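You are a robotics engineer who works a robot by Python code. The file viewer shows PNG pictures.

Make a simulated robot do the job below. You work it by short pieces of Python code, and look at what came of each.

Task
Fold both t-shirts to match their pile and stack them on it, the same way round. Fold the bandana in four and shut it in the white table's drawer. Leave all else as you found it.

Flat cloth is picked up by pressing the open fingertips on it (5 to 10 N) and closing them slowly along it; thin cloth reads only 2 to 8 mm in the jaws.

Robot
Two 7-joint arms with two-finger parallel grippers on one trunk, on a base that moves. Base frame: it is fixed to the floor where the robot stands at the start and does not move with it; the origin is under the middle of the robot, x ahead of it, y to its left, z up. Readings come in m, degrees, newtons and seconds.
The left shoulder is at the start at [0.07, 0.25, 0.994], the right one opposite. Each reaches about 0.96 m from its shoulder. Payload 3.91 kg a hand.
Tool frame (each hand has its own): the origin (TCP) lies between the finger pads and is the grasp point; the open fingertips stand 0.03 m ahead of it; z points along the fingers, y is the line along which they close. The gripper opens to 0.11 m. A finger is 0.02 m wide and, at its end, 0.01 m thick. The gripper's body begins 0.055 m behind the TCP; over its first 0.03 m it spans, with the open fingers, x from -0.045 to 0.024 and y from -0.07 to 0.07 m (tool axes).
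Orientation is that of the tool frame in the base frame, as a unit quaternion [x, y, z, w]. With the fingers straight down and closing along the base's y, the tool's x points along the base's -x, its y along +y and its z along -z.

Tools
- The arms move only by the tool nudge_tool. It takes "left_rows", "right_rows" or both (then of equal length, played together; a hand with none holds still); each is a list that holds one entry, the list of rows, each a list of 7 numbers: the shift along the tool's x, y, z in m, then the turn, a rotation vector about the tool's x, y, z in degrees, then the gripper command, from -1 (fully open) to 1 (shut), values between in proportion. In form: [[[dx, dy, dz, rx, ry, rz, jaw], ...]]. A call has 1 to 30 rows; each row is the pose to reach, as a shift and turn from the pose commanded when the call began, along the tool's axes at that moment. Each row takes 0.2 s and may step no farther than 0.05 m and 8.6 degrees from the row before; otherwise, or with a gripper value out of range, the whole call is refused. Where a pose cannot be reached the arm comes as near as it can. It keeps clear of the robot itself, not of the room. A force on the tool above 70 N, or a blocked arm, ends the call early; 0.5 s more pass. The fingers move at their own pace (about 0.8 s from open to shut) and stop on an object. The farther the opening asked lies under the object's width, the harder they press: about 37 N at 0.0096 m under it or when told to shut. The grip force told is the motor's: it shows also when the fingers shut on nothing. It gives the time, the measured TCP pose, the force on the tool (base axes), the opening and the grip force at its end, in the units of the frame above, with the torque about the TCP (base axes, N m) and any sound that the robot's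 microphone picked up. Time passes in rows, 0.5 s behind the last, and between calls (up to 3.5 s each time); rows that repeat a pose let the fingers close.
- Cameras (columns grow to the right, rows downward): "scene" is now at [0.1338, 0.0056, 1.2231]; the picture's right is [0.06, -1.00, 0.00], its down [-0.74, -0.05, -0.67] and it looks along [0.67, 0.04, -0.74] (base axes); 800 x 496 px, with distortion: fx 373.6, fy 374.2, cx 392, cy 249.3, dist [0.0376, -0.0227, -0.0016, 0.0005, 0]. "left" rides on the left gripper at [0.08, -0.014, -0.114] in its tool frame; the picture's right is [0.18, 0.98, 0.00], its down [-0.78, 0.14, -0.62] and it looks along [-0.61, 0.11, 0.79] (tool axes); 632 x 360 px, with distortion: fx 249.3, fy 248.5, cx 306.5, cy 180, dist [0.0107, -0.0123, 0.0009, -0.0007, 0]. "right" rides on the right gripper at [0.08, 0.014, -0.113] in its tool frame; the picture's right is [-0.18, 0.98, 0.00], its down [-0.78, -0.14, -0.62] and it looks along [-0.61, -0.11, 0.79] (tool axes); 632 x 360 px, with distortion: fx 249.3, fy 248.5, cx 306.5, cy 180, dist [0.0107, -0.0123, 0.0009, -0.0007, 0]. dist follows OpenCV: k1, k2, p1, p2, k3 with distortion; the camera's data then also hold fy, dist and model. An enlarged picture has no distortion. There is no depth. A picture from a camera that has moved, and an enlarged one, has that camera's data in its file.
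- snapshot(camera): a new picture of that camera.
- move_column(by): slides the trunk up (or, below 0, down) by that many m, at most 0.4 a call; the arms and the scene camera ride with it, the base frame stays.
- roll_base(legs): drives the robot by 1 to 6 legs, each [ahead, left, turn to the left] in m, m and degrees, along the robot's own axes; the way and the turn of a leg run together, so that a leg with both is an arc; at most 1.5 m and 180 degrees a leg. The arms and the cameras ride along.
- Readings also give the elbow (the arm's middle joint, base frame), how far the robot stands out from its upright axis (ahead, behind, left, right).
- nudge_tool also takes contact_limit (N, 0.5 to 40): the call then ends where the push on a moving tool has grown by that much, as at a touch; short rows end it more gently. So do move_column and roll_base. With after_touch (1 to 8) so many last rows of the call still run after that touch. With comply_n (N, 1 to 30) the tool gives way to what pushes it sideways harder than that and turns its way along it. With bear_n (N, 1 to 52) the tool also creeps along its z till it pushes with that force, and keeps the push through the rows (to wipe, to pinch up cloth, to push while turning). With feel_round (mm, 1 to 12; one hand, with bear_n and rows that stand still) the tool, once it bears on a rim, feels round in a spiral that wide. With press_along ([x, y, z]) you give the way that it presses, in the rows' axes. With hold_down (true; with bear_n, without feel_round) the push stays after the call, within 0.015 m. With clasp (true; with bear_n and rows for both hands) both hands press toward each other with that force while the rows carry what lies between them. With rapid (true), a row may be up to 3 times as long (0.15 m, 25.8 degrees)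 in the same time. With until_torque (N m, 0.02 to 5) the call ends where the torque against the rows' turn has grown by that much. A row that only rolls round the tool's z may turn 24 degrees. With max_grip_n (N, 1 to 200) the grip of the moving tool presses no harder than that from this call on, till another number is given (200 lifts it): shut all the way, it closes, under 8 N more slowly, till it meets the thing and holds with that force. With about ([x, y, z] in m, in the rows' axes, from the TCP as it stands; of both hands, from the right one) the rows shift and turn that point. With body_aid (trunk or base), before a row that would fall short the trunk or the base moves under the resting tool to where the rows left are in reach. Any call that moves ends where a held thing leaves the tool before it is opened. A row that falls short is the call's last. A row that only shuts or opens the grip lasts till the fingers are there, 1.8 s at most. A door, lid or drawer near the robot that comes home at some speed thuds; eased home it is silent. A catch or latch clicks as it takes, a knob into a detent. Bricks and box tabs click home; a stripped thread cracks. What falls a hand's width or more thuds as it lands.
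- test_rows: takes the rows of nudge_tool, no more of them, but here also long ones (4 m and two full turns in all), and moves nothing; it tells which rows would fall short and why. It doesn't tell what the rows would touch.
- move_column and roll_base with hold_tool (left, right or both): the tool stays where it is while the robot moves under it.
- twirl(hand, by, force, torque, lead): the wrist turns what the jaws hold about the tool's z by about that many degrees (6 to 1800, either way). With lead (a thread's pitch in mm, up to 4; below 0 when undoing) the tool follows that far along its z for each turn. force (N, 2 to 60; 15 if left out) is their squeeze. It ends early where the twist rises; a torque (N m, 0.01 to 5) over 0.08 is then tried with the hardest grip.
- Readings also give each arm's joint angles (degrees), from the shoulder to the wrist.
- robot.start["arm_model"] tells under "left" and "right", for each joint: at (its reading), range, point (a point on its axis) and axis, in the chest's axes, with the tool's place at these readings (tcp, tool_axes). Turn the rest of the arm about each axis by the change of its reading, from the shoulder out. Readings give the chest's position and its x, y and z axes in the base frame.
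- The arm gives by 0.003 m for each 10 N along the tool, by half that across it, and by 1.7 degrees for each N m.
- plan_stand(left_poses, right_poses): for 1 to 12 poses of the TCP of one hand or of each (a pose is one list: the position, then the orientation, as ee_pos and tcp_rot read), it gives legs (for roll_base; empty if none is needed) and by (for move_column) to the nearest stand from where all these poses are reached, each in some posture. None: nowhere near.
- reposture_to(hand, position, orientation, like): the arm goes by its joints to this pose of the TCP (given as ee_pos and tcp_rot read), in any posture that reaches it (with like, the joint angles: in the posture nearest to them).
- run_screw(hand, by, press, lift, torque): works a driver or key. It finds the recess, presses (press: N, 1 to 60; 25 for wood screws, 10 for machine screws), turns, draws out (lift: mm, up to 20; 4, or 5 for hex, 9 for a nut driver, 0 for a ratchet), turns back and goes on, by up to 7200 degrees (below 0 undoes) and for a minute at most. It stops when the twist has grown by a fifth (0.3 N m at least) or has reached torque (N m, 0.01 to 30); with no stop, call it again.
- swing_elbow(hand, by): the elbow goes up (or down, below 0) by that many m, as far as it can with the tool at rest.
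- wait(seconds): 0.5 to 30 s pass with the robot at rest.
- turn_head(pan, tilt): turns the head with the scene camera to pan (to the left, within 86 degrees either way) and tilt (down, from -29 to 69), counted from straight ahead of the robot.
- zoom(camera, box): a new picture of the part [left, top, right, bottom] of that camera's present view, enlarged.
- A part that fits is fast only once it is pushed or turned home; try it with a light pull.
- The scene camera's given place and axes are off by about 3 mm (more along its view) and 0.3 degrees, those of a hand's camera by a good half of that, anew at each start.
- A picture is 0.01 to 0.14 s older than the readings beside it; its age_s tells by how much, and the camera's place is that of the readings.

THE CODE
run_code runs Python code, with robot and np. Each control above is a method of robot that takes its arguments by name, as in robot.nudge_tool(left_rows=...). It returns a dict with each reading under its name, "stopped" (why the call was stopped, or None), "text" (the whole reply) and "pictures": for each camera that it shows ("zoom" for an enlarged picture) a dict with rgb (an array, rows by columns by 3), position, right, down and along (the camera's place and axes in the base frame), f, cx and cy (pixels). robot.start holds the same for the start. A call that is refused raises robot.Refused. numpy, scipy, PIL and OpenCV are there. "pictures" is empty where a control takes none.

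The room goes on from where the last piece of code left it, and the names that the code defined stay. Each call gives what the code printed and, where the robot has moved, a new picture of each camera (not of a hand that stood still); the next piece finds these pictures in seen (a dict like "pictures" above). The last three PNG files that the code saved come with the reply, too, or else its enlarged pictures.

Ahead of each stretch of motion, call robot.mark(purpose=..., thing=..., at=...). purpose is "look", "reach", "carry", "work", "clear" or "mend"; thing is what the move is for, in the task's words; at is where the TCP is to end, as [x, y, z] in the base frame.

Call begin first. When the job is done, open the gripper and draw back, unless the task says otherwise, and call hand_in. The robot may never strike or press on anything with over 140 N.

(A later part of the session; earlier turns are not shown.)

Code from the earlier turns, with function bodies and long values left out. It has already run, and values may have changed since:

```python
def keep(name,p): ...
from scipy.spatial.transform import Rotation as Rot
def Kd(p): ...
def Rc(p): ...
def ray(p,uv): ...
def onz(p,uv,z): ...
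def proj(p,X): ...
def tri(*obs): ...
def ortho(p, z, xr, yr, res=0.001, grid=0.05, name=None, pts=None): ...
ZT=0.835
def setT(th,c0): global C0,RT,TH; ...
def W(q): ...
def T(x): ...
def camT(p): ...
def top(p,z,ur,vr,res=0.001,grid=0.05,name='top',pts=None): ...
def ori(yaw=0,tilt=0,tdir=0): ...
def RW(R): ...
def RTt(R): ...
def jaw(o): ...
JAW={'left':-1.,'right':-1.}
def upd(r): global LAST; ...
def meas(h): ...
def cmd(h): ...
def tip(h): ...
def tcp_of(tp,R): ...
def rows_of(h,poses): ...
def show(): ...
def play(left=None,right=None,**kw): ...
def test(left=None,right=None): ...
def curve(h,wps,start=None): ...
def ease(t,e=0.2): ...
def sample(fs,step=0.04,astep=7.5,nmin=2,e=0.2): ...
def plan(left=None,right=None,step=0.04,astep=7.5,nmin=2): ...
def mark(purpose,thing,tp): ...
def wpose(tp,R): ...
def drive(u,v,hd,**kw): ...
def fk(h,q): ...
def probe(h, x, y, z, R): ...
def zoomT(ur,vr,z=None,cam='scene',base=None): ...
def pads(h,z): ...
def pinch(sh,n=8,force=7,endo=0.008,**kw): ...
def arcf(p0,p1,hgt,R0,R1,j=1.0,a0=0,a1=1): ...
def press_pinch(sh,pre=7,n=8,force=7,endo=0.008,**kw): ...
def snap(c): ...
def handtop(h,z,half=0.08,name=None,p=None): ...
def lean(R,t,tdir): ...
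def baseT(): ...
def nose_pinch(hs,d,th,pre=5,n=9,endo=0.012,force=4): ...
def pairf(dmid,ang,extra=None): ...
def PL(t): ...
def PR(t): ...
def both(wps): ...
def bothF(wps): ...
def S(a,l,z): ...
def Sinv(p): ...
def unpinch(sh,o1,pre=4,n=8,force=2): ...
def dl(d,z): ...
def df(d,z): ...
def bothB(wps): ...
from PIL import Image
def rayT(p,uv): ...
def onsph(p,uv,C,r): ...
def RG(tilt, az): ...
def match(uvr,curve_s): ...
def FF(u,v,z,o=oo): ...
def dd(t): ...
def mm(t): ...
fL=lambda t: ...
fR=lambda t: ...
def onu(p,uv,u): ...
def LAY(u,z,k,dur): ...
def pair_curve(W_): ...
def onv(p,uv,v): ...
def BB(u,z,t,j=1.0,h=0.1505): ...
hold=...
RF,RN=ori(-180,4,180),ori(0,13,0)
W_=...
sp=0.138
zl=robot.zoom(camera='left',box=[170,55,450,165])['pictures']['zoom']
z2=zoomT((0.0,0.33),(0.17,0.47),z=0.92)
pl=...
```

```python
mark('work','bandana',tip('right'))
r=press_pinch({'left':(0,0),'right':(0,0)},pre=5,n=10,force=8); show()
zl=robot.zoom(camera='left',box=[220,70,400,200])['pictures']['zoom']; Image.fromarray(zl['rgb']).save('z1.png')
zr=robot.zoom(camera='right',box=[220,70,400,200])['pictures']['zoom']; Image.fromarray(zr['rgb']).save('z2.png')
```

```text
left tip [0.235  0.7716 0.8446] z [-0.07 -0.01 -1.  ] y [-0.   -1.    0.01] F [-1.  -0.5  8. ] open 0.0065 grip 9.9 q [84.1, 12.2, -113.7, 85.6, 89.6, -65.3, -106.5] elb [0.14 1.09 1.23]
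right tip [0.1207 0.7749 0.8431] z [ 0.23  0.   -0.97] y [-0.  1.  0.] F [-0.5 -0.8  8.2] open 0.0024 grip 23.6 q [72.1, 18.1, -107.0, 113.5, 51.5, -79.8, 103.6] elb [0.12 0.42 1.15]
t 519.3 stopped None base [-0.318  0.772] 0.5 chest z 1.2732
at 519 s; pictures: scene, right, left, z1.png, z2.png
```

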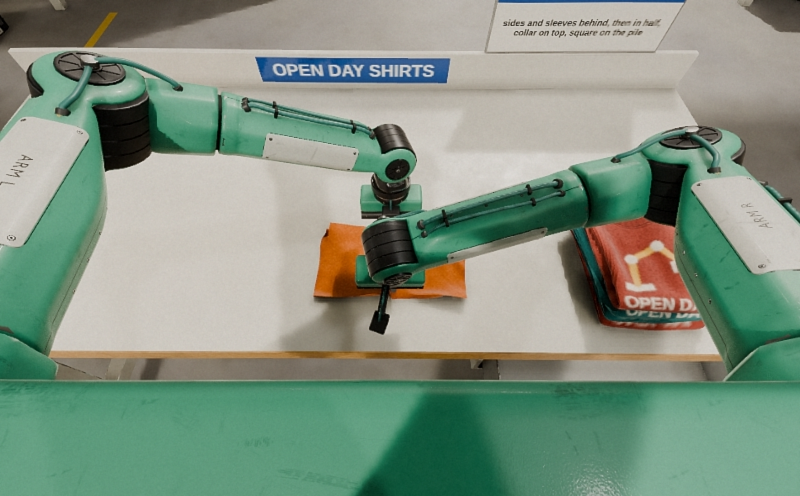

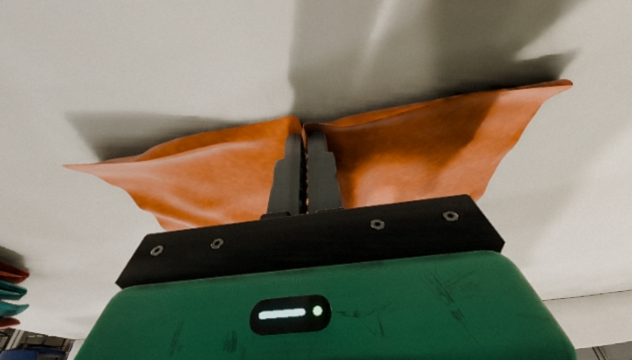

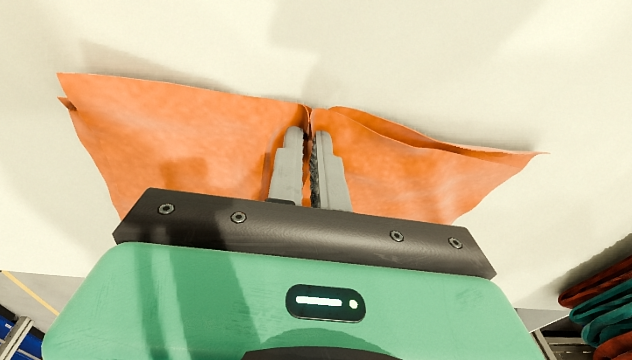

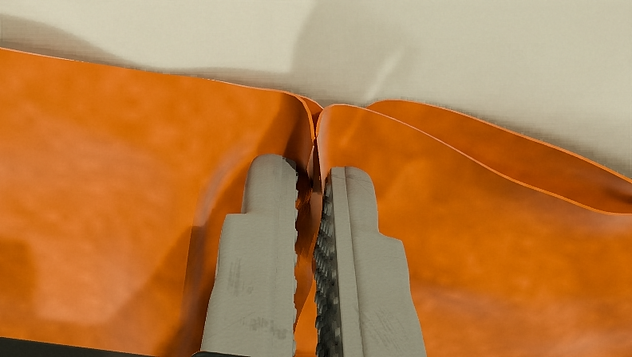

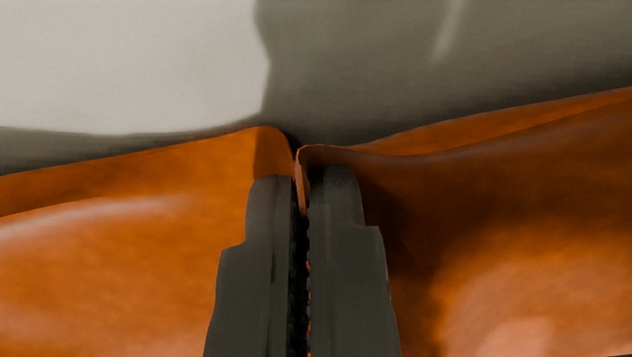

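```python
print(r['text']); print(JAW)
```

```text
t: 519.3
left_ee_pos: [0.7409, 0.508, 0.8745]
left_tcp_rot: [0.995, 0.096, -0.032, 0.007]
left_contact_force: [-0.9, -0.7, 8.0]
left_mean force: [-0.3, -0.13, 7.83]
left_moment: [0.03, 0.0, 0.01]
left_opening: 0.0065
left_gripper_force: 9.9
left_joint angles: [84.1, 12.2, -113.7, 85.6, 89.6, -65.3, -106.5]
left_elbow: [0.5859, 0.804, 1.2251]
right_ee_pos: [0.6196, 0.4872, 0.8723]
right_tcp_rot: [-0.098, 0.989, 0.013, 0.113]
right_contact_force: [-0.3, -0.9, 8.2]
right_mean force: [-0.42, -1.0, 7.82]
right_moment: [0.01, -0.05, 0.01]
right_opening: 0.0024
right_gripper_force: 23.6
right_joint angles: [72.1, 18.1, -107.0, 113.5, 51.5, -79.8, 103.6]
right_elbow: [0.6942, 0.139, 1.1491]
left joints allow a turn about the tool's z of: [60.0, -280.0]
right joints allow a turn about the tool's z of: [140.0, -300.0]
trunk travel left (down, up): [-0.708, 0.232]
robot x, y, heading: [0.196, 0.4009, 11.6]
stands out: [0.67, 0.29, 0.4, 0.43]
chest position: [0.1999, 0.4022, 1.2732]
chest axes: [[0.9802, 0.198, -0.0029], [-0.198, 0.9802, 0.0002], [0.0029, 0.0004, 1.0]]
head pan, tilt: [0.1, 58.0]
{'left': 1.0, 'right': 1.0}
at 519 s; pictures: none, as the robot has not moved
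```

```python
upd(robot.wait(seconds=0.8)); show()
zl=robot.zoom(camera='left',box=[220,70,400,200])['pictures']['zoom']; Image.fromarray(zl['rgb']).save('z1.png')
```

```text
left tip [0.235  0.7716 0.8445] z [-0.07 -0.01 -1.  ] y [-0.   -1.    0.01] F [-0.9 -0.5  8.2] open 0.0065 grip 10.0 q [84.1, 12.2, -113.7, 85.6, 89.6, -65.3, -106.5] elb [0.14 1.09 1.23]
right tip [0.1207 0.7749 0.8431] z [ 0.23  0.   -0.97] y [-0.  1.  0.] F [-0.6 -1.   8.3] open 0.0024 grip 23.2 q [72.1, 18.1, -107.0, 113.5, 51.5, -79.8, 103.6] elb [0.12 0.42 1.15]
t 520.1 stopped None base [-0.318  0.772] 0.5 chest z 1.2732
at 520 s; pictures: scene, z1.png
```

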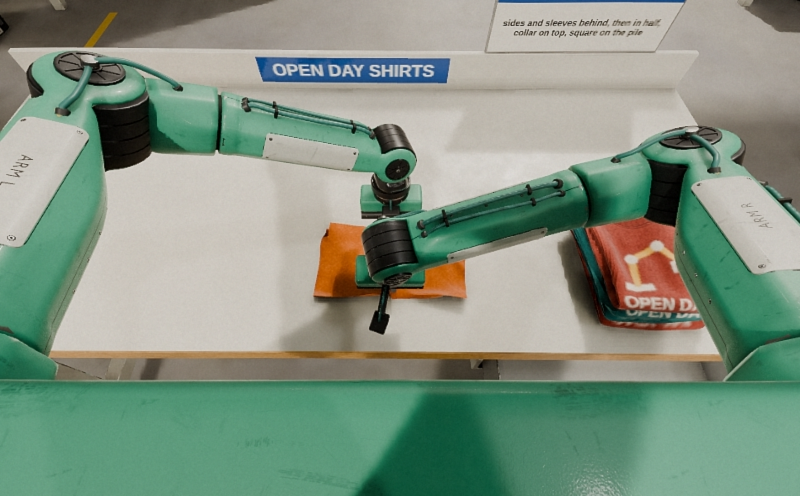

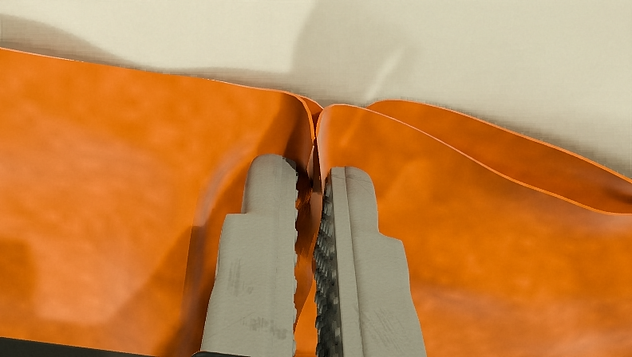

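```python
r=upd(robot.nudge_tool(left_rows=[[[0,0,0,0,0,0,1.0]]*2],right_rows=[[[0,0,0,0,0,0,1.0]]*2])); show()
zl=robot.zoom(camera='left',box=[220,70,400,200])['pictures']['zoom']; Image.fromarray(zl['rgb']).save('z1.png')
```

```text
left tip [0.235  0.7716 0.8445] z [-0.07 -0.01 -1.  ] y [-0.   -1.    0.01] F [-0.8 -0.7  7.9] open 0.0065 grip 10.6 q [84.1, 12.2, -113.7, 85.6, 89.6, -65.3, -106.5] elb [0.14 1.09 1.23]
right tip [0.1207 0.7749 0.8431] z [ 0.23  0.   -0.97] y [-0.  1.  0.] F [-0.5 -0.9  8.4] open 0.0024 grip 23.1 q [72.1, 18.1, -107.0, 113.5, 51.5, -79.8, 103.6] elb [0.12 0.42 1.15]
t 520.6 stopped None base [-0.318  0.772] 0.5 chest z 1.2732
at 521 s; pictures: scene, z1.png
```

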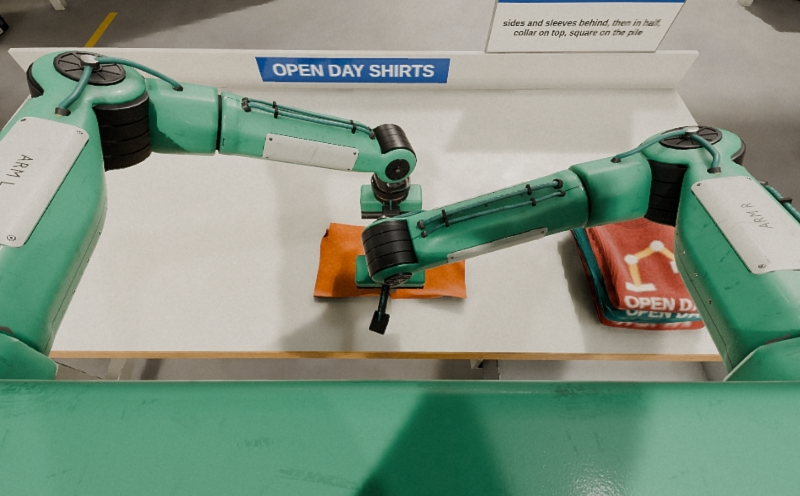

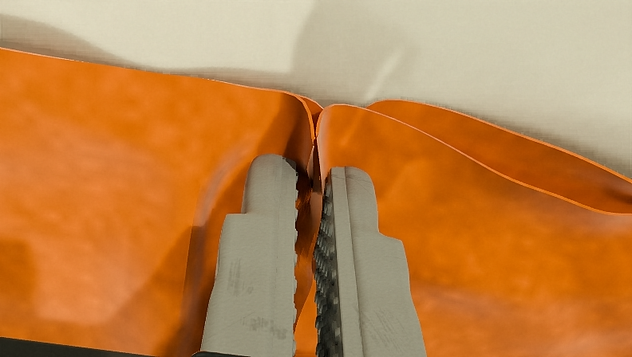

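```python
r=upd(robot.nudge_tool(left_rows=[[[0,0,0,0,0,0,1.0]]*5],right_rows=[[[0,0,0,0,0,0,1.0]]*5],max_grip_n=200)); show()
```

```text
left tip [0.235  0.7716 0.8446] z [-0.07 -0.01 -1.  ] y [-0.   -1.    0.01] F [-1.  -0.6  7.9] open 0.0065 grip 10.0 q [84.1, 12.2, -113.7, 85.6, 89.6, -65.3, -106.5] elb [0.14 1.09 1.23]
right tip [0.1207 0.7749 0.8431] z [ 0.23  0.   -0.97] y [-0.  1.  0.] F [-0.4 -0.9  8.2] open 0.0024 grip 23.4 q [72.1, 18.1, -107.0, 113.5, 51.5, -79.8, 103.6] elb [0.12 0.42 1.15]
t 521.7 stopped None base [-0.318  0.772] 0.5 chest z 1.2732
at 522 s; pictures: scene
```

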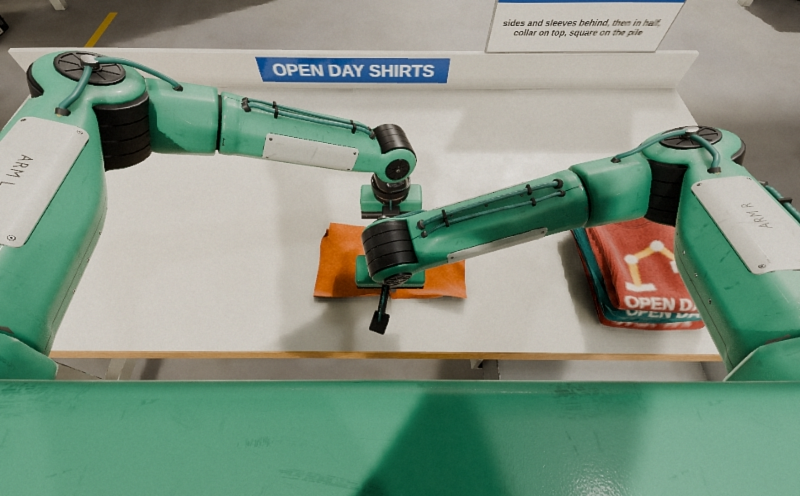

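```python
rows=[[0,0,0,0,0,0,jaw(0.004)]]*2+[[0,0,0,0,0,0,1.0]]*5
r=upd(robot.nudge_tool(left_rows=[rows],right_rows=[rows])); show()
zl=robot.zoom(camera='left',box=[220,70,400,200])['pictures']['zoom']; Image.fromarray(zl['rgb']).save('z1.png')
zr=robot.zoom(camera='right',box=[220,70,400,200])['pictures']['zoom']; Image.fromarray(zr['rgb']).save('z2.png')
```

```text
left tip [0.2355 0.7711 0.8455] z [-0.07 -0.01 -1.  ] y [-0.   -1.    0.01] F [ 0.  -0.5  2.5] open 0.0024 grip 37.5 q [84.1, 12.1, -113.4, 85.6, 89.8, -65.7, -106.6] elb [0.14 1.09 1.22]
right tip [0.1219 0.7743 0.8439] z [ 0.22  0.   -0.97] y [-0.  1.  0.] F [-0.2 -0.3  1.4] open 0.0041 grip 4.7 q [72.2, 18.2, -106.9, 113.6, 51.7, -79.9, 103.5] elb [0.12 0.42 1.15]
t 529.1 stopped None base [-0.318  0.772] 0.5 chest z 1.2729
at 529 s; pictures: scene, left, z1.png, z2.png
```

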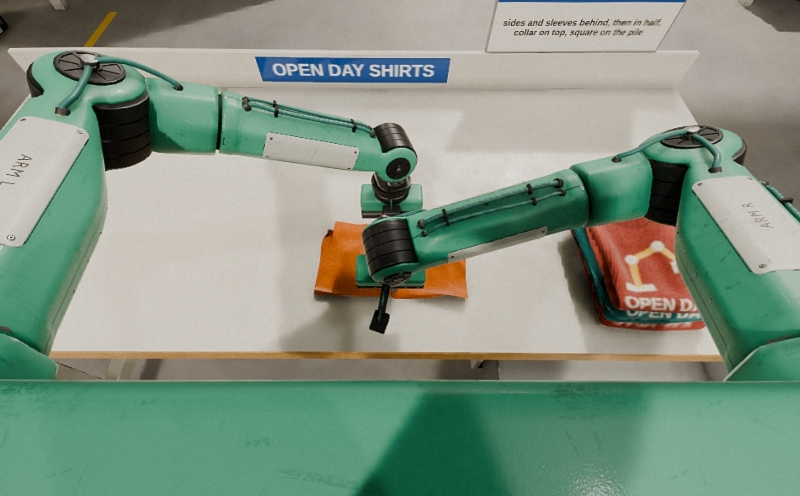

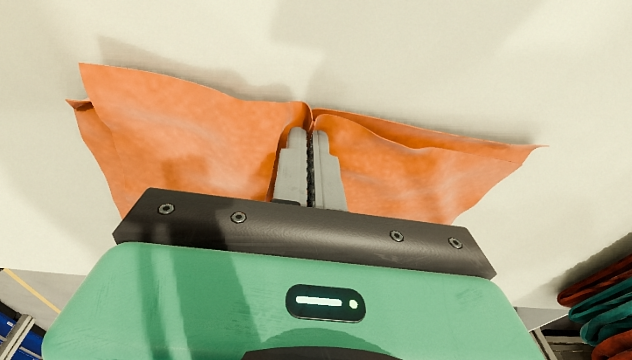

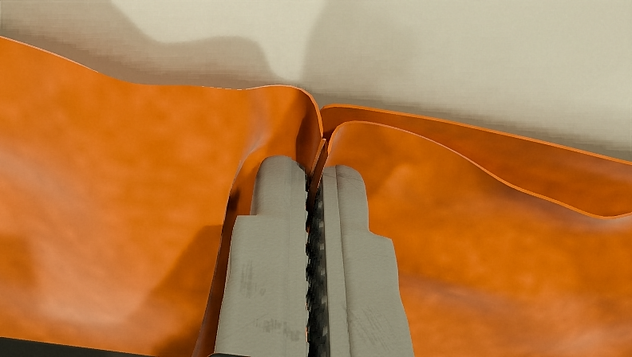

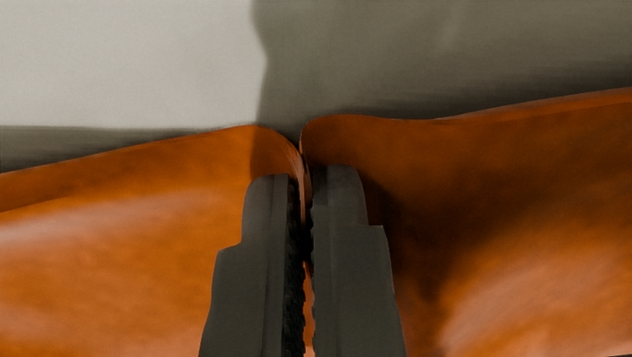

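```python
print(r['text'][-600:])
r=upd(robot.nudge_tool(right_rows=[[[0,0,0,0,0,0,1.0]]*3])); show()
```

```text
1.14]
right_moment: [0.04, -0.06, 0.0]
right_opening: 0.0041
right_gripper_force: 4.7
right_joint angles: [72.2, 18.2, -106.9, 113.6, 51.7, -79.9, 103.5]
right_elbow: [0.6939, 0.1379, 1.1501]
left joints allow a turn about the tool's z of: [60.0, -280.0]
right joints allow a turn about the tool's z of: [140.0, -300.0]
trunk travel left (down, up): [-0.708, 0.232]
robot x, y, heading: [0.196, 0.4009, 11.6]
stands out: [0.67, 0.29, 0.4, 0.43]
chest position: [0.2012, 0.4026, 1.2729]
chest axes: [[0.9802, 0.198, -0.004], [-0.198, 0.9802, 0.0001], [0.0039, 0.0007, 1.0]]
head pan, tilt: [0.1, 58.0]
left tip [0.2355 0.7711 0.8455] z [-0.07 -0.01 -1.  ] y [-0.   -1.    0.01] F [-0.  -0.7  2.7] open 0.0024 grip 37.2 q [84.1, 12.1, -113.4, 85.6, 89.8, -65.7, -106.6] elb [0.14 1.09 1.22]
right tip [0.1219 0.7743 0.8439] z [ 0.22  0.   -0.97] y [-0.  1.  0.] F [-0.  -0.2  1.1] open 0.0041 grip 4.2 q [72.2, 18.2, -106.9, 113.6, 51.7, -79.9, 103.5] elb [0.12 0.42 1.15]
t 529.8 stopped None base [-0.318  0.772] 0.5 chest z 1.2729
at 530 s; pictures: scene
```

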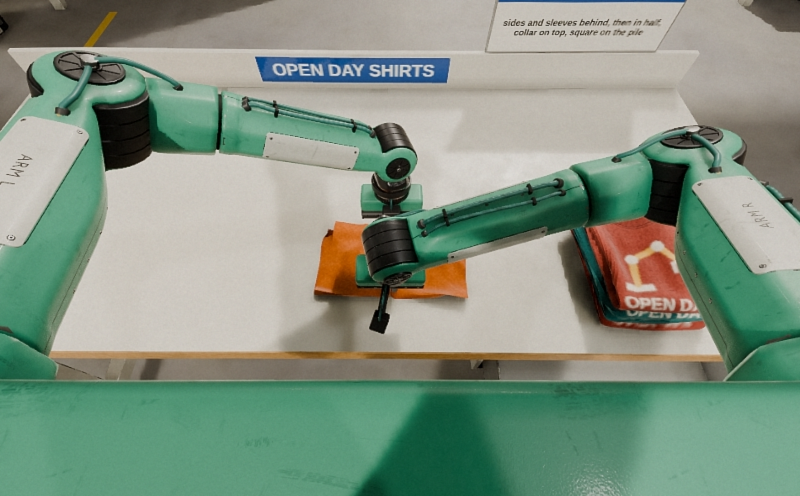

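```python
rows=[[0,0,0.001,0,0,0,jaw(0.0105)]]+[[0,0,0.001,0,0,0,1.0]]*2
r=upd(robot.nudge_tool(right_rows=[rows])); show()
zr=robot.zoom(camera='right',box=[220,70,400,200])['pictures']['zoom']; Image.fromarray(zr['rgb']).save('z2.png')
handtop('left',ZT+0.005,half=0.19,name='hl')
zl=robot.zoom(camera='left',box=[270,85,350,145])['pictures']['zoom']; Image.fromarray(zl['rgb']).save('z1.png')
```

```text
left tip [0.2353 0.771  0.8455] z [-0.07 -0.01 -1.  ] y [-0.   -1.    0.01] F [-0.7 -0.7  2.3] open 0.0024 grip 37.2 q [84.1, 12.1, -113.4, 85.5, 89.9, -65.7, -106.6] elb [0.14 1.09 1.22]
right tip [0.1205 0.7749 0.8429] z [ 0.23  0.   -0.97] y [-0.  1.  0.] F [ 1.8 -0.8  9.2] open 0.0031 grip 9.2 q [72.0, 18.2, -106.9, 113.8, 51.1, -80.1, 103.9] elb [0.12 0.42 1.15]
t 535.6 stopped None base [-0.318  0.772] 0.5 chest z 1.273
at 536 s; pictures: scene, z2.png, hl.png, z1.png
```

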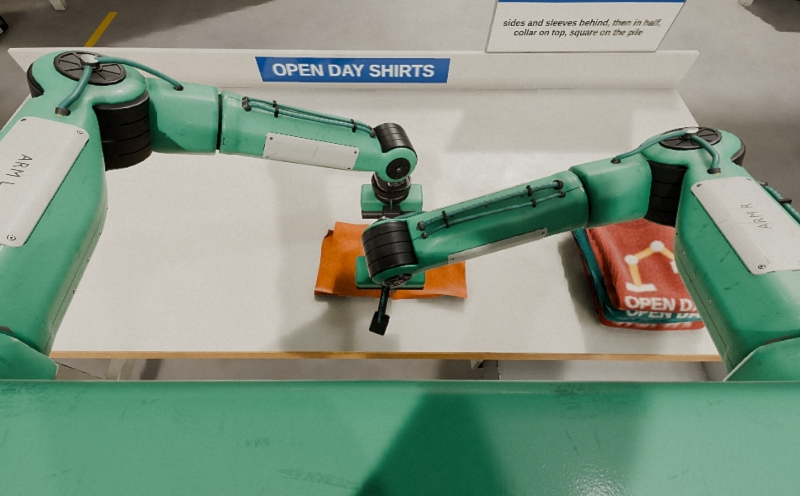

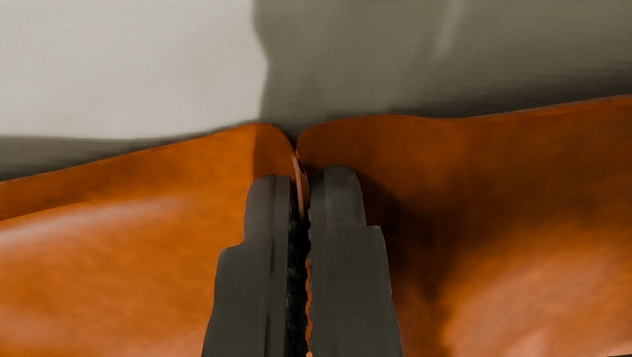

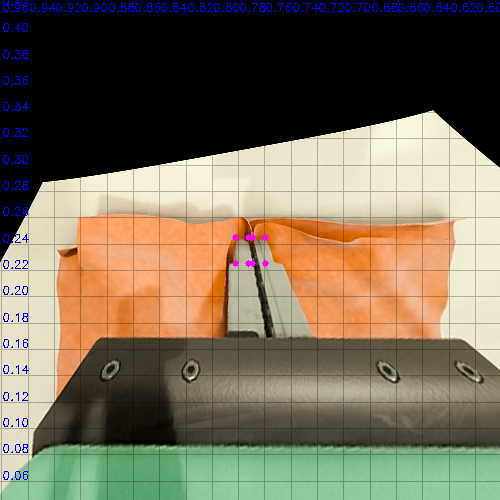

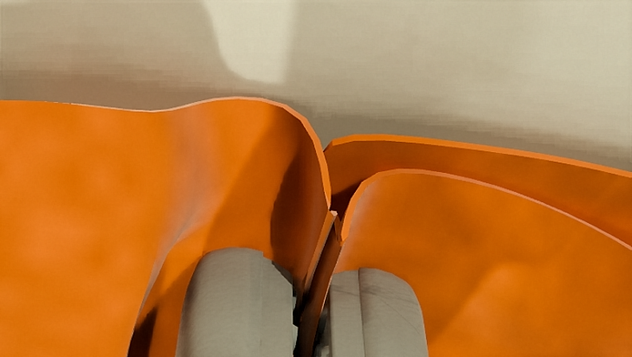

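```python
rows=[[0,0,-0.002,0,0,0,jaw(0.0065)],[0,0,-0.002,0,0,0,jaw(0.0065)],[0,0,-0.002,0,0,0,1.0]]
r=upd(robot.nudge_tool(right_rows=[rows])); show()
```

```text
left tip [0.2352 0.771  0.8455] z [-0.07 -0.01 -1.  ] y [-0.   -1.    0.01] F [-1.  -0.5  2. ] open 0.0024 grip 37.4 q [84.1, 12.1, -113.4, 85.6, 89.9, -65.7, -106.6] elb [0.14 1.09 1.22]
right tip [0.1203 0.7746 0.843 ] z [ 0.22  0.   -0.97] y [-0.  1.  0.] F [ 0.4 -0.2  3.6] open 0.0024 grip 37.1 q [72.0, 18.1, -106.8, 113.6, 51.6, -80.2, 103.6] elb [0.12 0.42 1.15]
t 536.6 stopped None base [-0.318  0.772] 0.5 chest z 1.2729
at 537 s; pictures: scene
```

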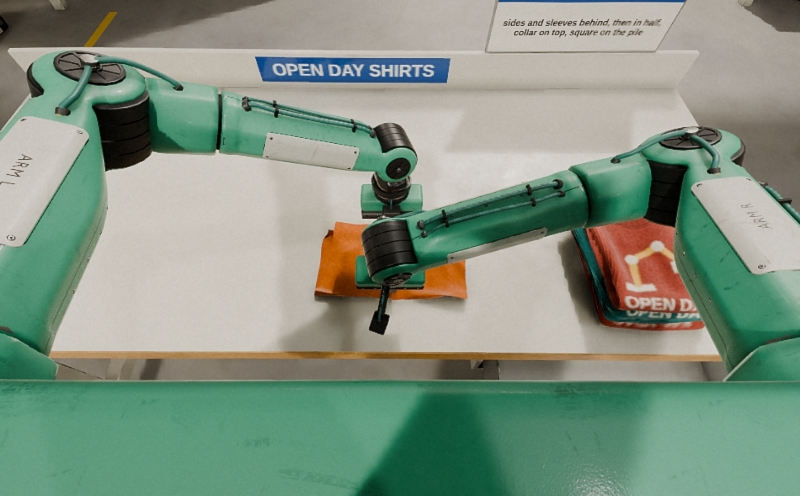

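```python
JAW['left']=JAW['right']=1.0
fs,m=pairf([0,0,0.055],0)
pl=plan(**fs,step=0.012)
mark('work','bandana',tip('right')+[0,0,0.055])
play(**pl); show()
zl=robot.zoom(camera='left',box=[200,60,420,180])['pictures']['zoom']; Image.fromarray(zl['rgb']).save('z1.png')
zr=robot.zoom(camera='right',box=[200,60,420,180])['pictures']['zoom']; Image.fromarray(zr['rgb']).save('z2.png')
```

```text
left tip [0.2342 0.7723 0.8953] z [-0.07 -0.   -1.  ] y [-0.   -1.    0.01] F [-1.5 -0.7  0.2] open 0.0024 grip 36.8 q [87.9, 14.0, -110.6, 89.5, 92.1, -69.5, -105.6] elb [0.14 1.1  1.25]
right tip [0.1196 0.7743 0.8958] z [ 0.22  0.   -0.98] y [-0.  1.  0.] F [ 1.2 -0.1 -0.3] open 0.0024 grip 36.9 q [76.4, 18.8, -103.3, 118.0, 57.1, -83.9, 104.2] elb [0.13 0.41 1.18]
t 538.2 stopped None base [-0.318  0.772] 0.5 chest z 1.2724
at 538 s; pictures: scene, right, left, z1.png, z2.png
```

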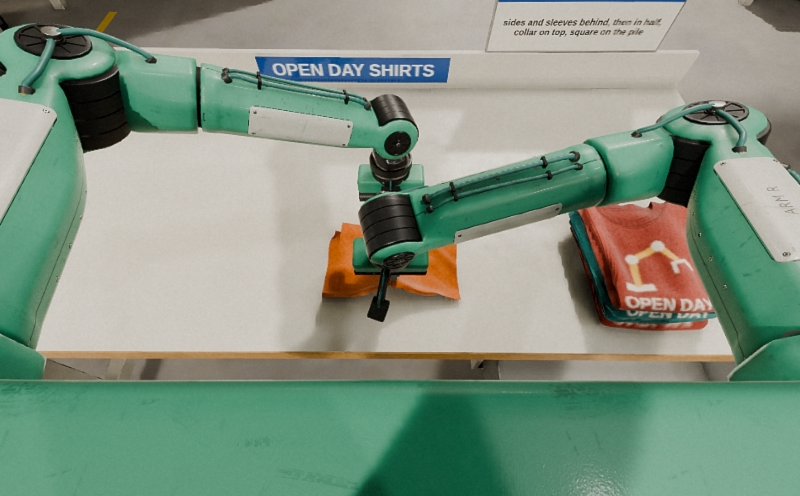

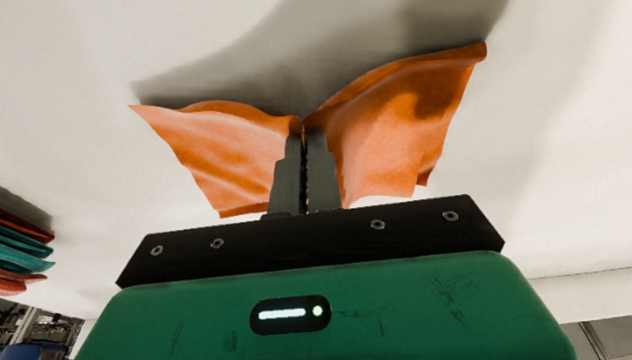

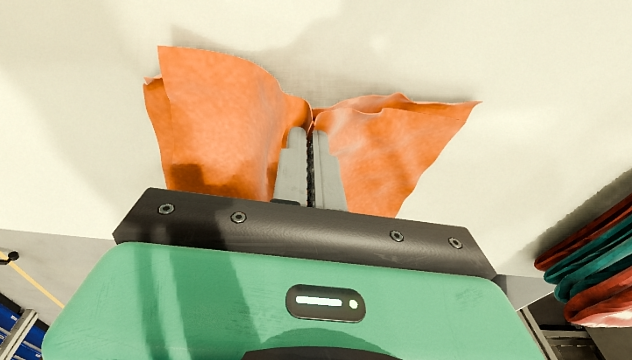

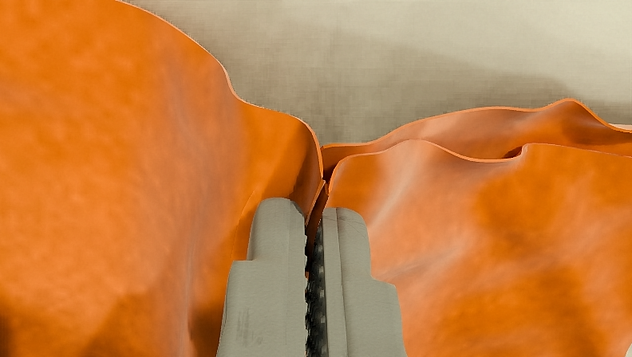

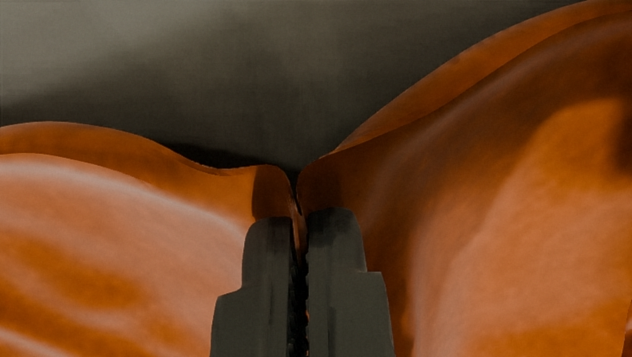

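```python
S={h:(cmd(h)[0]+cmd(h)[1].apply([0,0,0.03]),cmd(h)[1]) for h in('left','right')}
m=(S['left'][0]+S['right'][0])/2
def PP(dm,ang,S=S,m=m):
    Z=Rot.from_euler('z',ang,degrees=True)
    return tuple((m+np.array(dm)+Z.apply(S[h][0]-m),Z*S[h][1],1.0) for h in('left','right'))
W_=[PP([0,0,0.06],0),PP([0,0,0.11],6)]+[PP([0,0,0.11+0.03*np.sin(np.pi/2*k/6)],6+84*k/6) for k in range(1,7)]
pl=plan(**pair_curve(W_),step=0.015,astep=6); print(len(pl['left']))
r=test(**pl)
if 'every row' in r['text']:
    mark('carry','bandana',W_[-1][1][0])
    play(**pl); show()
    zl=robot.zoom(camera='left',box=[220,40,400,160])['pictures']['zoom']; Image.fromarray(zl['rgb']).save('z1.png')
    zr=robot.zoom(camera='right',box=[220,40,400,160])['pictures']['zoom']; Image.fromarray(zr['rgb']).save('z2.png')
    zs=robot.zoom(camera='scene',box=[300,140,490,300])['pictures']['zoom']; Image.fromarray(zs['rgb']).save('z3.png')
```

```text
42
every row is in reach
left tip [0.1787 0.8309 1.0354] z [ 0.01 -0.07 -1.  ] y [1.   0.   0.01] F [ 0.2 -0.9 -0.1] open 0.0024 grip 36.8 q [105.4, 27.7, -110.4, 113.3, 97.8, -68.7, -8.4] elb [0.1  1.19 1.36]
right tip [0.1756 0.7155 1.0361] z [-0.    0.22 -0.97] y [-1.  0.  0.] F [-1.1  0.   0.1] open 0.0024 grip 37.0 q [88.8, 36.1, -92.0, 116.1, 89.9, -75.3, -9.6] elb [0.09 0.31 1.27]
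t 547.3 stopped None base [-0.318  0.772] 0.5 chest z 1.2743
at 548 s; pictures: scene, right, left, z1.png, z2.png, z3.png
```

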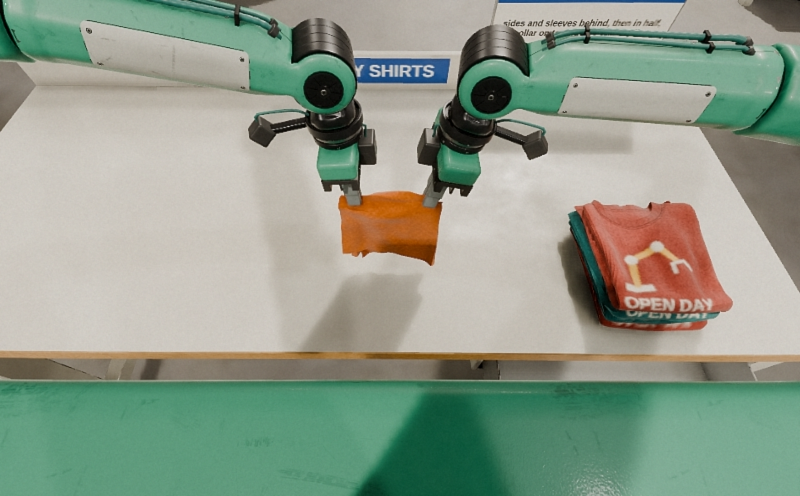

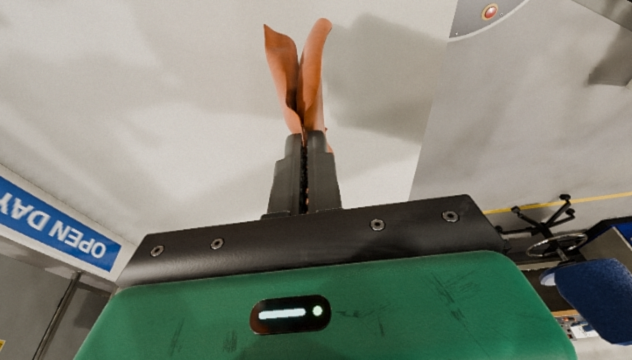

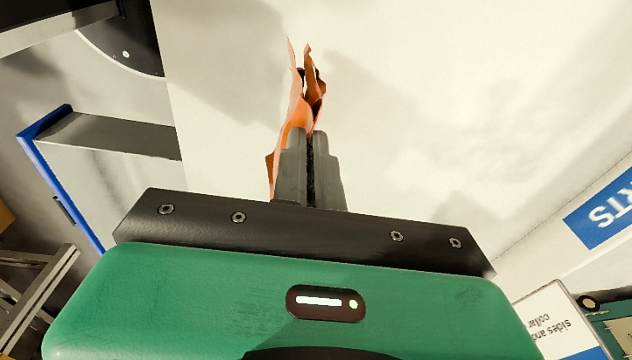

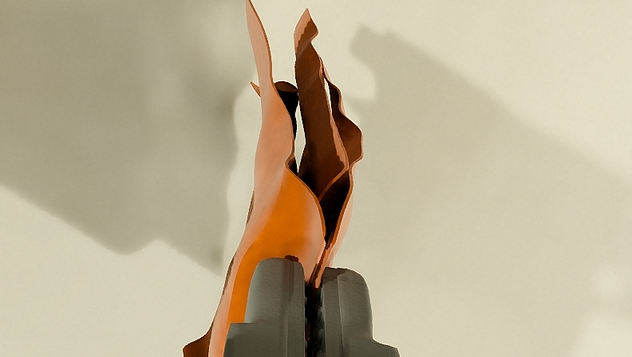

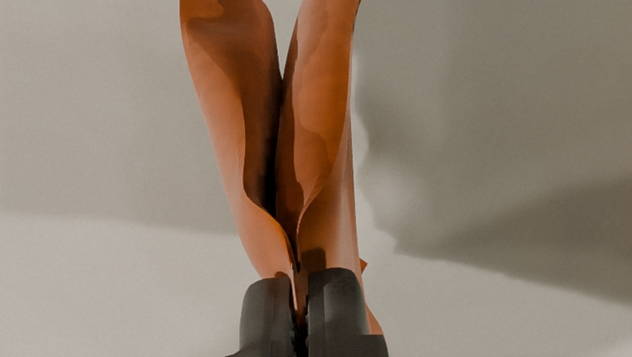

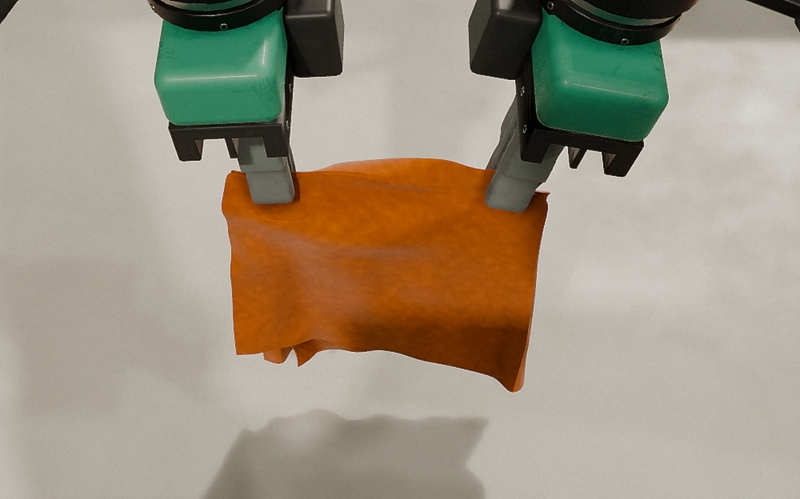

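```python
mark('carry','bandana',(-0.17,0.288,1.036))
r=drive(-0.665,0.345,0.0); show()
```

```text
left tip [-0.1813  0.4066  1.0356] z [ 0.01 -0.07 -1.  ] y [ 1.   -0.01  0.01] F [ 0.3 -0.8  0. ] open 0.0024 grip 37.0 q [105.4, 27.7, -110.4, 113.4, 97.7, -68.7, -8.3] elb [-0.25  0.77  1.36]
right tip [-0.1853  0.2917  1.0363] z [ 0.    0.22 -0.97] y [-1.    0.02  0.  ] F [-0.5 -0.2  0.3] open 0.0024 grip 37.3 q [88.8, 36.0, -92.0, 116.1, 89.9, -75.2, -9.6] elb [-0.28 -0.12  1.27]
t 551.3 stopped None base [-0.678  0.354] -0.7 chest z 1.2742
at 551 s; pictures: scene, right, left
```

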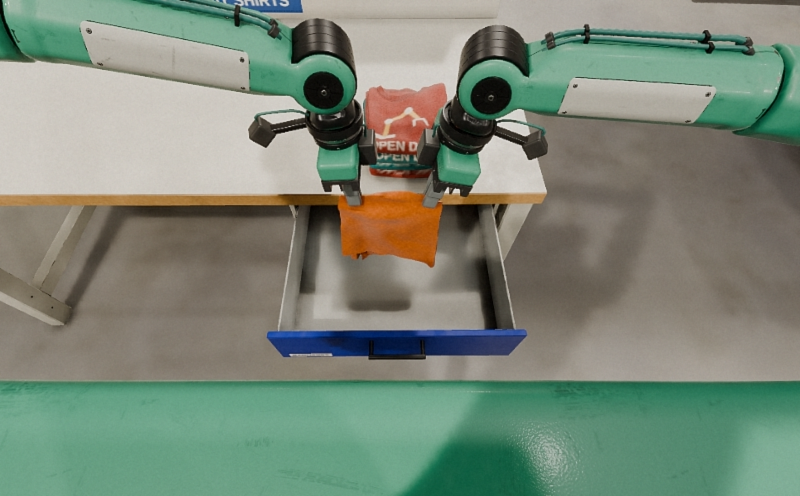

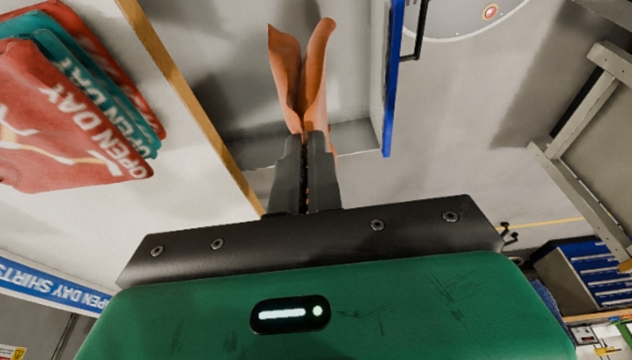

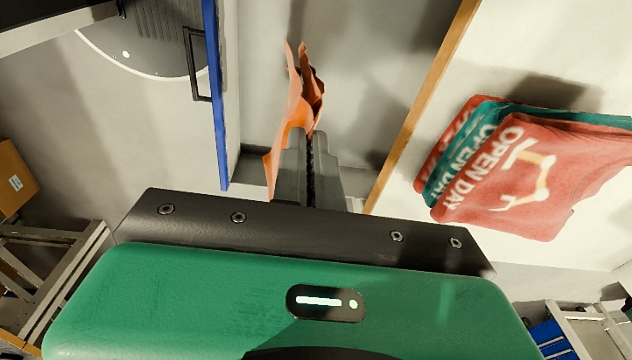

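```python
zs=robot.zoom(camera='scene',box=[250,180,560,375])['pictures']['zoom']; Image.fromarray(zs['rgb']).save('z1.png')
zl=robot.zoom(camera='left',box=[160,70,420,220])['pictures']['zoom']; Image.fromarray(zl['rgb']).save('z2.png')
zr=robot.zoom(camera='right',box=[190,50,450,200])['pictures']['zoom']; Image.fromarray(zr['rgb']).save('z3.png')
```

```text
at 552 s; pictures: z1.png, z2.png, z3.png
```

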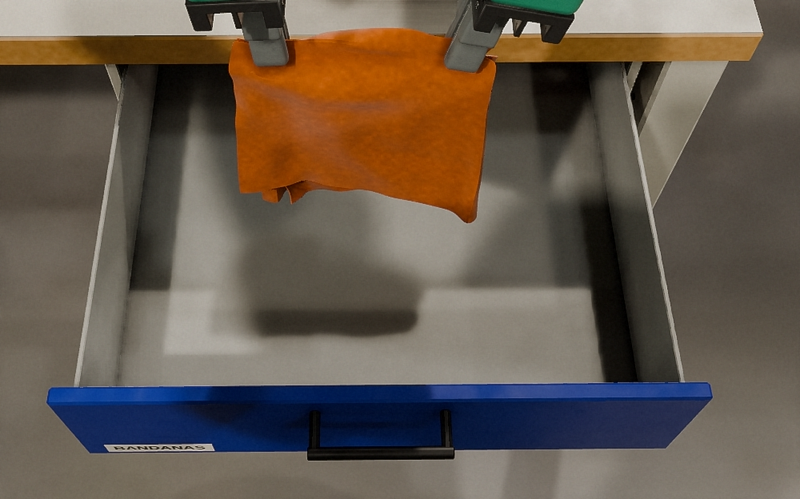

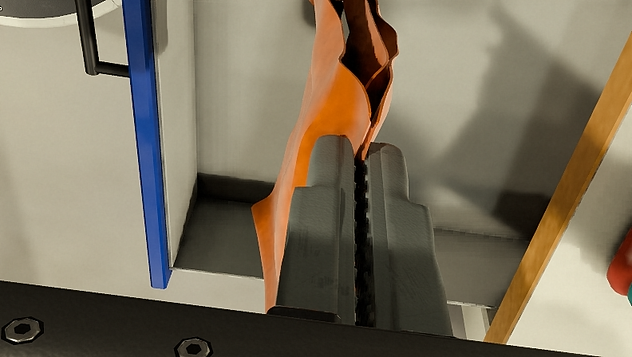

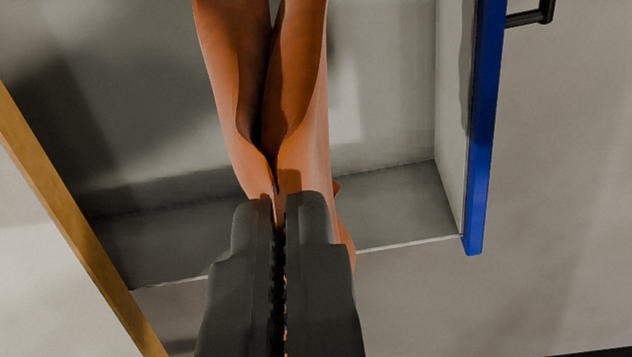

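```python
for uv in[(0,35),(400,33),(764,32)]: print('table edge',onz(camT(zs),uv,ZT).round(3))
for nm,a,b in[('panel R back',(zs,(710,382)),(zl,(167,289))),('panel L back',(zs,(49,388)),(zr,(466,254))),('panel L front',(zs,(47,403)),(zr,(482,254))),('bar R',(zs,(454,454)),(zl,(91,73)))]:
    X,e=tri(a,b); print(nm,T(X).round(3),e)
def matchl(p,uv,p2,line):
    best=None
    for t_ in np.linspace(-0.4,1.2,400):
        q=np.array(line[0])*(1-t_)+np.array(line[1])*t_
        X,e=tri((p,uv),(p2,tuple(q)))
        if best is None or e[0]<best[0]: best=(e[0],T(X).round(3),q.round(0))
    return best
print('floor L front',matchl(zr,(435,160),zs,[(118,385),(157,66)]))
print('floor R front',matchl(zl,(196,195),zs,[(640,381),(588,64)]))
print('wall L top',matchl(zr,(462,235),zs,[(77,385),(122,100)]))
print('wall R top',matchl(zl,(172,268),zs,[(682,381),(628,90)]))
for uv in[(0,78),(168,357)]: print('edge from right cam',onz(camT(zr),uv,ZT).round(3))
for uv in[(632,95),(503,345)]: print('edge from left cam',onz(camT(zl),uv,ZT).round(3))
```

```text
table edge [0.004 0.676 0.835]
table edge [0.004 0.322 0.835]
table edge [ 0.003 -0.001  0.835]
panel R back [-0.303  0.093  0.79 ] [0.0004, 0.0004]
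panel L back [-0.305  0.594  0.785] [0.0021, 0.0021]
panel L front [-0.318  0.592  0.79 ] [0.0019, 0.0019]
bar R [-0.351  0.288  0.775] [0.0008, 0.0008]
floor L front (0.0001, array([-0.302,  0.573,  0.669]), array([112., 432.]))
floor R front (0.0001, array([-0.303,  0.108,  0.664]), array([648., 433.]))
wall L top (0.0001, array([-0.304,  0.578,  0.774]), array([ 75., 395.]))
wall R top (0.0001, array([-0.301,  0.111,  0.779]), array([683., 384.]))
edge from right cam [-0.023  0.327  0.835]
edge from right cam [-0.022  0.612  0.835]
edge from left cam [-0.003  0.36   0.835]
edge from left cam [-0.003  0.122  0.835]
at 552 s; pictures: none, as the robot has not moved
```

```python
RLd,RRd=ori(-90,4,-90),ori(90,13,90)
vl,vr=0.4065,0.2915
def DD(u,z,t,j=1.0): return (([u,vl,z+0.001],lean(RLd,t,0),j),([u,vr,z],lean(RRd,t,0),j))
W_=[DD(-0.11,0.975,7),DD(-0.065,0.905,13),DD(-0.04,0.85,15)]
pl=plan(**pair_curve(W_),step=0.018,astep=5); print(len(pl['left']))
r=test(**pl)
if 'every row' in r['text']:
    mark('carry','bandana',W_[-1][1][0])
    play(**pl); show()
    zl=robot.zoom(camera='left',box=[200,0,440,160])['pictures']['zoom']; Image.fromarray(zl['rgb']).save('z1.png')
    zr=robot.zoom(camera='right',box=[200,0,440,160])['pictures']['zoom']; Image.fromarray(zr['rgb']).save('z2.png')
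    zs=robot.zoom(camera='scene',box=[300,150,490,300])['pictures']['zoom']; Image.fromarray(zs['rgb']).save('z3.png')
```

```text
17
every row is in reach
left tip [-0.04    0.4066  0.8503] z [ 0.26 -0.07 -0.96] y [0.97 0.   0.26] F [-0.2 -0.8 -0.1] open 0.0024 grip 37.1 q [88.1, 19.4, -119.7, 89.4, 71.7, -51.9, -9.8] elb [-0.22  0.72  1.25]
right tip [-0.0402  0.2923  0.8508] z [ 0.25  0.22 -0.94] y [-0.97 -0.   -0.26] F [-0.9  0.1 -0.3] open 0.0024 grip 36.8 q [74.4, 28.2, -100.3, 90.8, 65.5, -55.2, -22.0] elb [-0.26 -0.07  1.17]
t 556.6 stopped None base [-0.677  0.354] -0.7 chest z 1.2746
at 557 s; pictures: scene, right, left, z1.png, z2.png, z3.png
```

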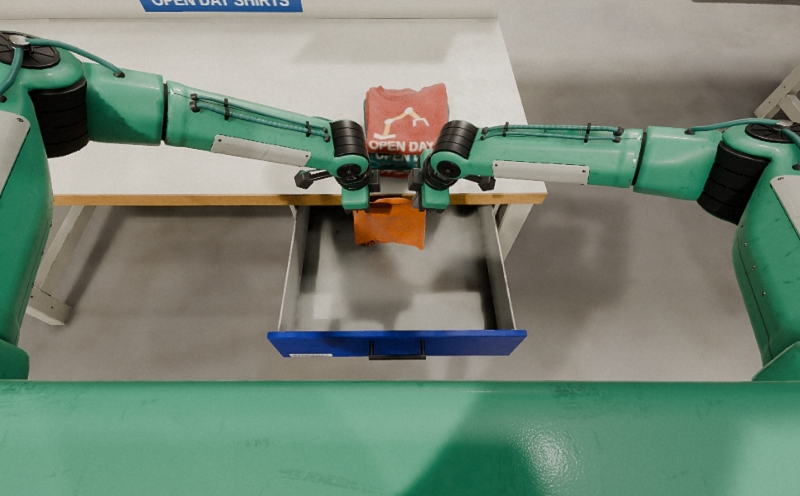

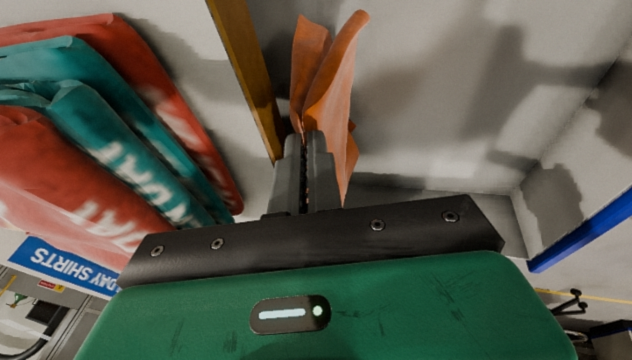

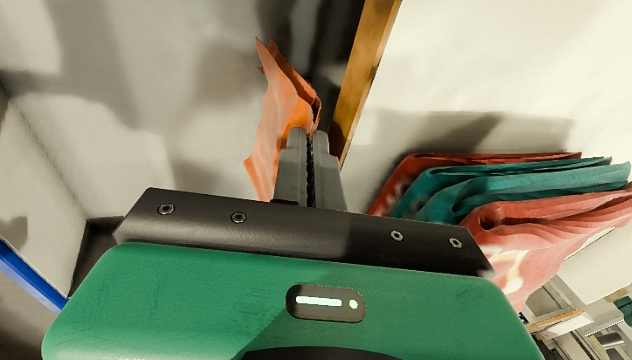

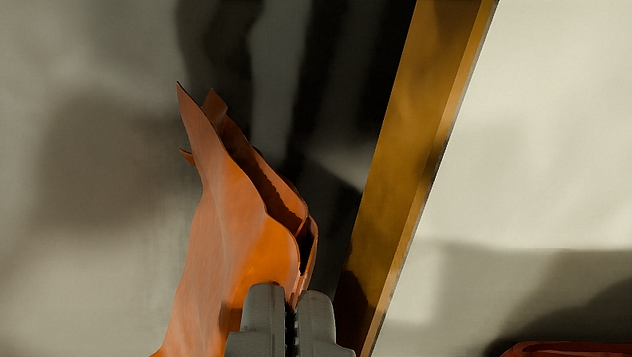

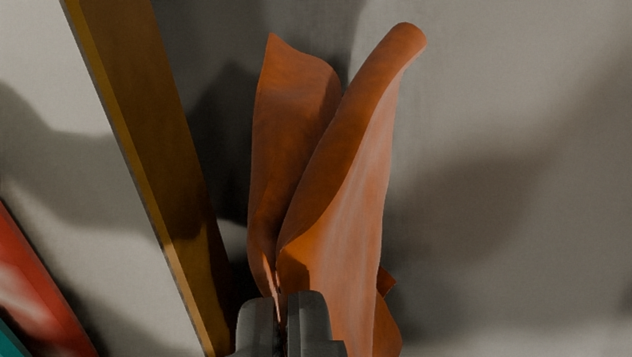

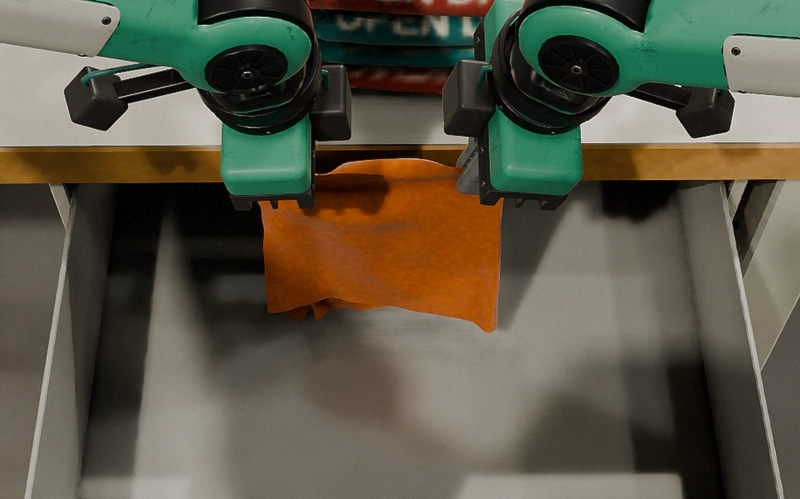

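```python
for nm,a,b in[('near R',(zs,(491,331)),(zr,(420,35))),('near L',(zs,(268,313)),(zl,(177,81))),('inner L',(zs,(303,319)),(zl,(180,149))),('far L',(zs,(318,321)),(zl,(212,88))),('near R from left',(zs,(491,331)),(pl_:=snap('left'),(244,160)))]:
    X,e=tri(a,b); print(nm,T(X).round(3),e)
```

```text
near R [-0.067  0.275  0.702] [0.0023, 0.0023]
near L [-0.061  0.438  0.725] [0.0031, 0.0031]
inner L [-0.06   0.411  0.718] [0.0057, 0.0057]
far L [-0.03   0.412  0.655] [0.0053, 0.0053]
near R from left [-0.068  0.277  0.706] [0.0, 0.0]
at 557 s; pictures: none, as the robot has not moved
```

```python
W_=[DD(-0.036,0.828,31),DD(-0.07,0.806,35),DD(-0.11,0.789,33),DD(-0.15,0.755,25),DD(-0.18,0.715,17),DD(-0.197,0.686,10)]
pl=plan(**pair_curve(W_),step=0.022,astep=6); print(len(pl['left']))
r=test(**pl)
if 'every row' in r['text']:
    mark('carry','bandana',W_[-1][1][0])
    play(**pl); show()
    zl=robot.zoom(camera='left',box=[260,40,560,220])['pictures']['zoom']; Image.fromarray(zl['rgb']).save('z1.png')
    zr=robot.zoom(camera='right',box=[50,40,350,220])['pictures']['zoom']; Image.fromarray(zr['rgb']).save('z2.png')
    zs=robot.zoom(camera='scene',box=[300,200,490,340])['pictures']['zoom']; Image.fromarray(zs['rgb']).save('z3.png')
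```

```text
20
every row is in reach
left tip [-0.1966  0.407   0.6881] z [ 0.17 -0.07 -0.98] y [ 0.99 -0.    0.17] F [ 0.3 -1.4  1.5] open 0.0024 grip 37.3 q [69.9, 18.8, -124.2, 94.6, 49.2, -50.7, 9.2] elb [-0.25  0.72  1.13]
right tip [-0.1969  0.2922  0.6854] z [ 0.17  0.23 -0.96] y [-0.98  0.01 -0.18] F [-1.   0.6  1.1] open 0.0024 grip 37.6 q [57.6, 28.9, -107.8, 95.7, 44.4, -48.4, -5.3] elb [-0.31 -0.07  1.08]
t 562.0 stopped None base [-0.677  0.354] -0.7 chest z 1.2745
at 562 s; pictures: scene, right, left, z1.png, z2.png, z3.png
```

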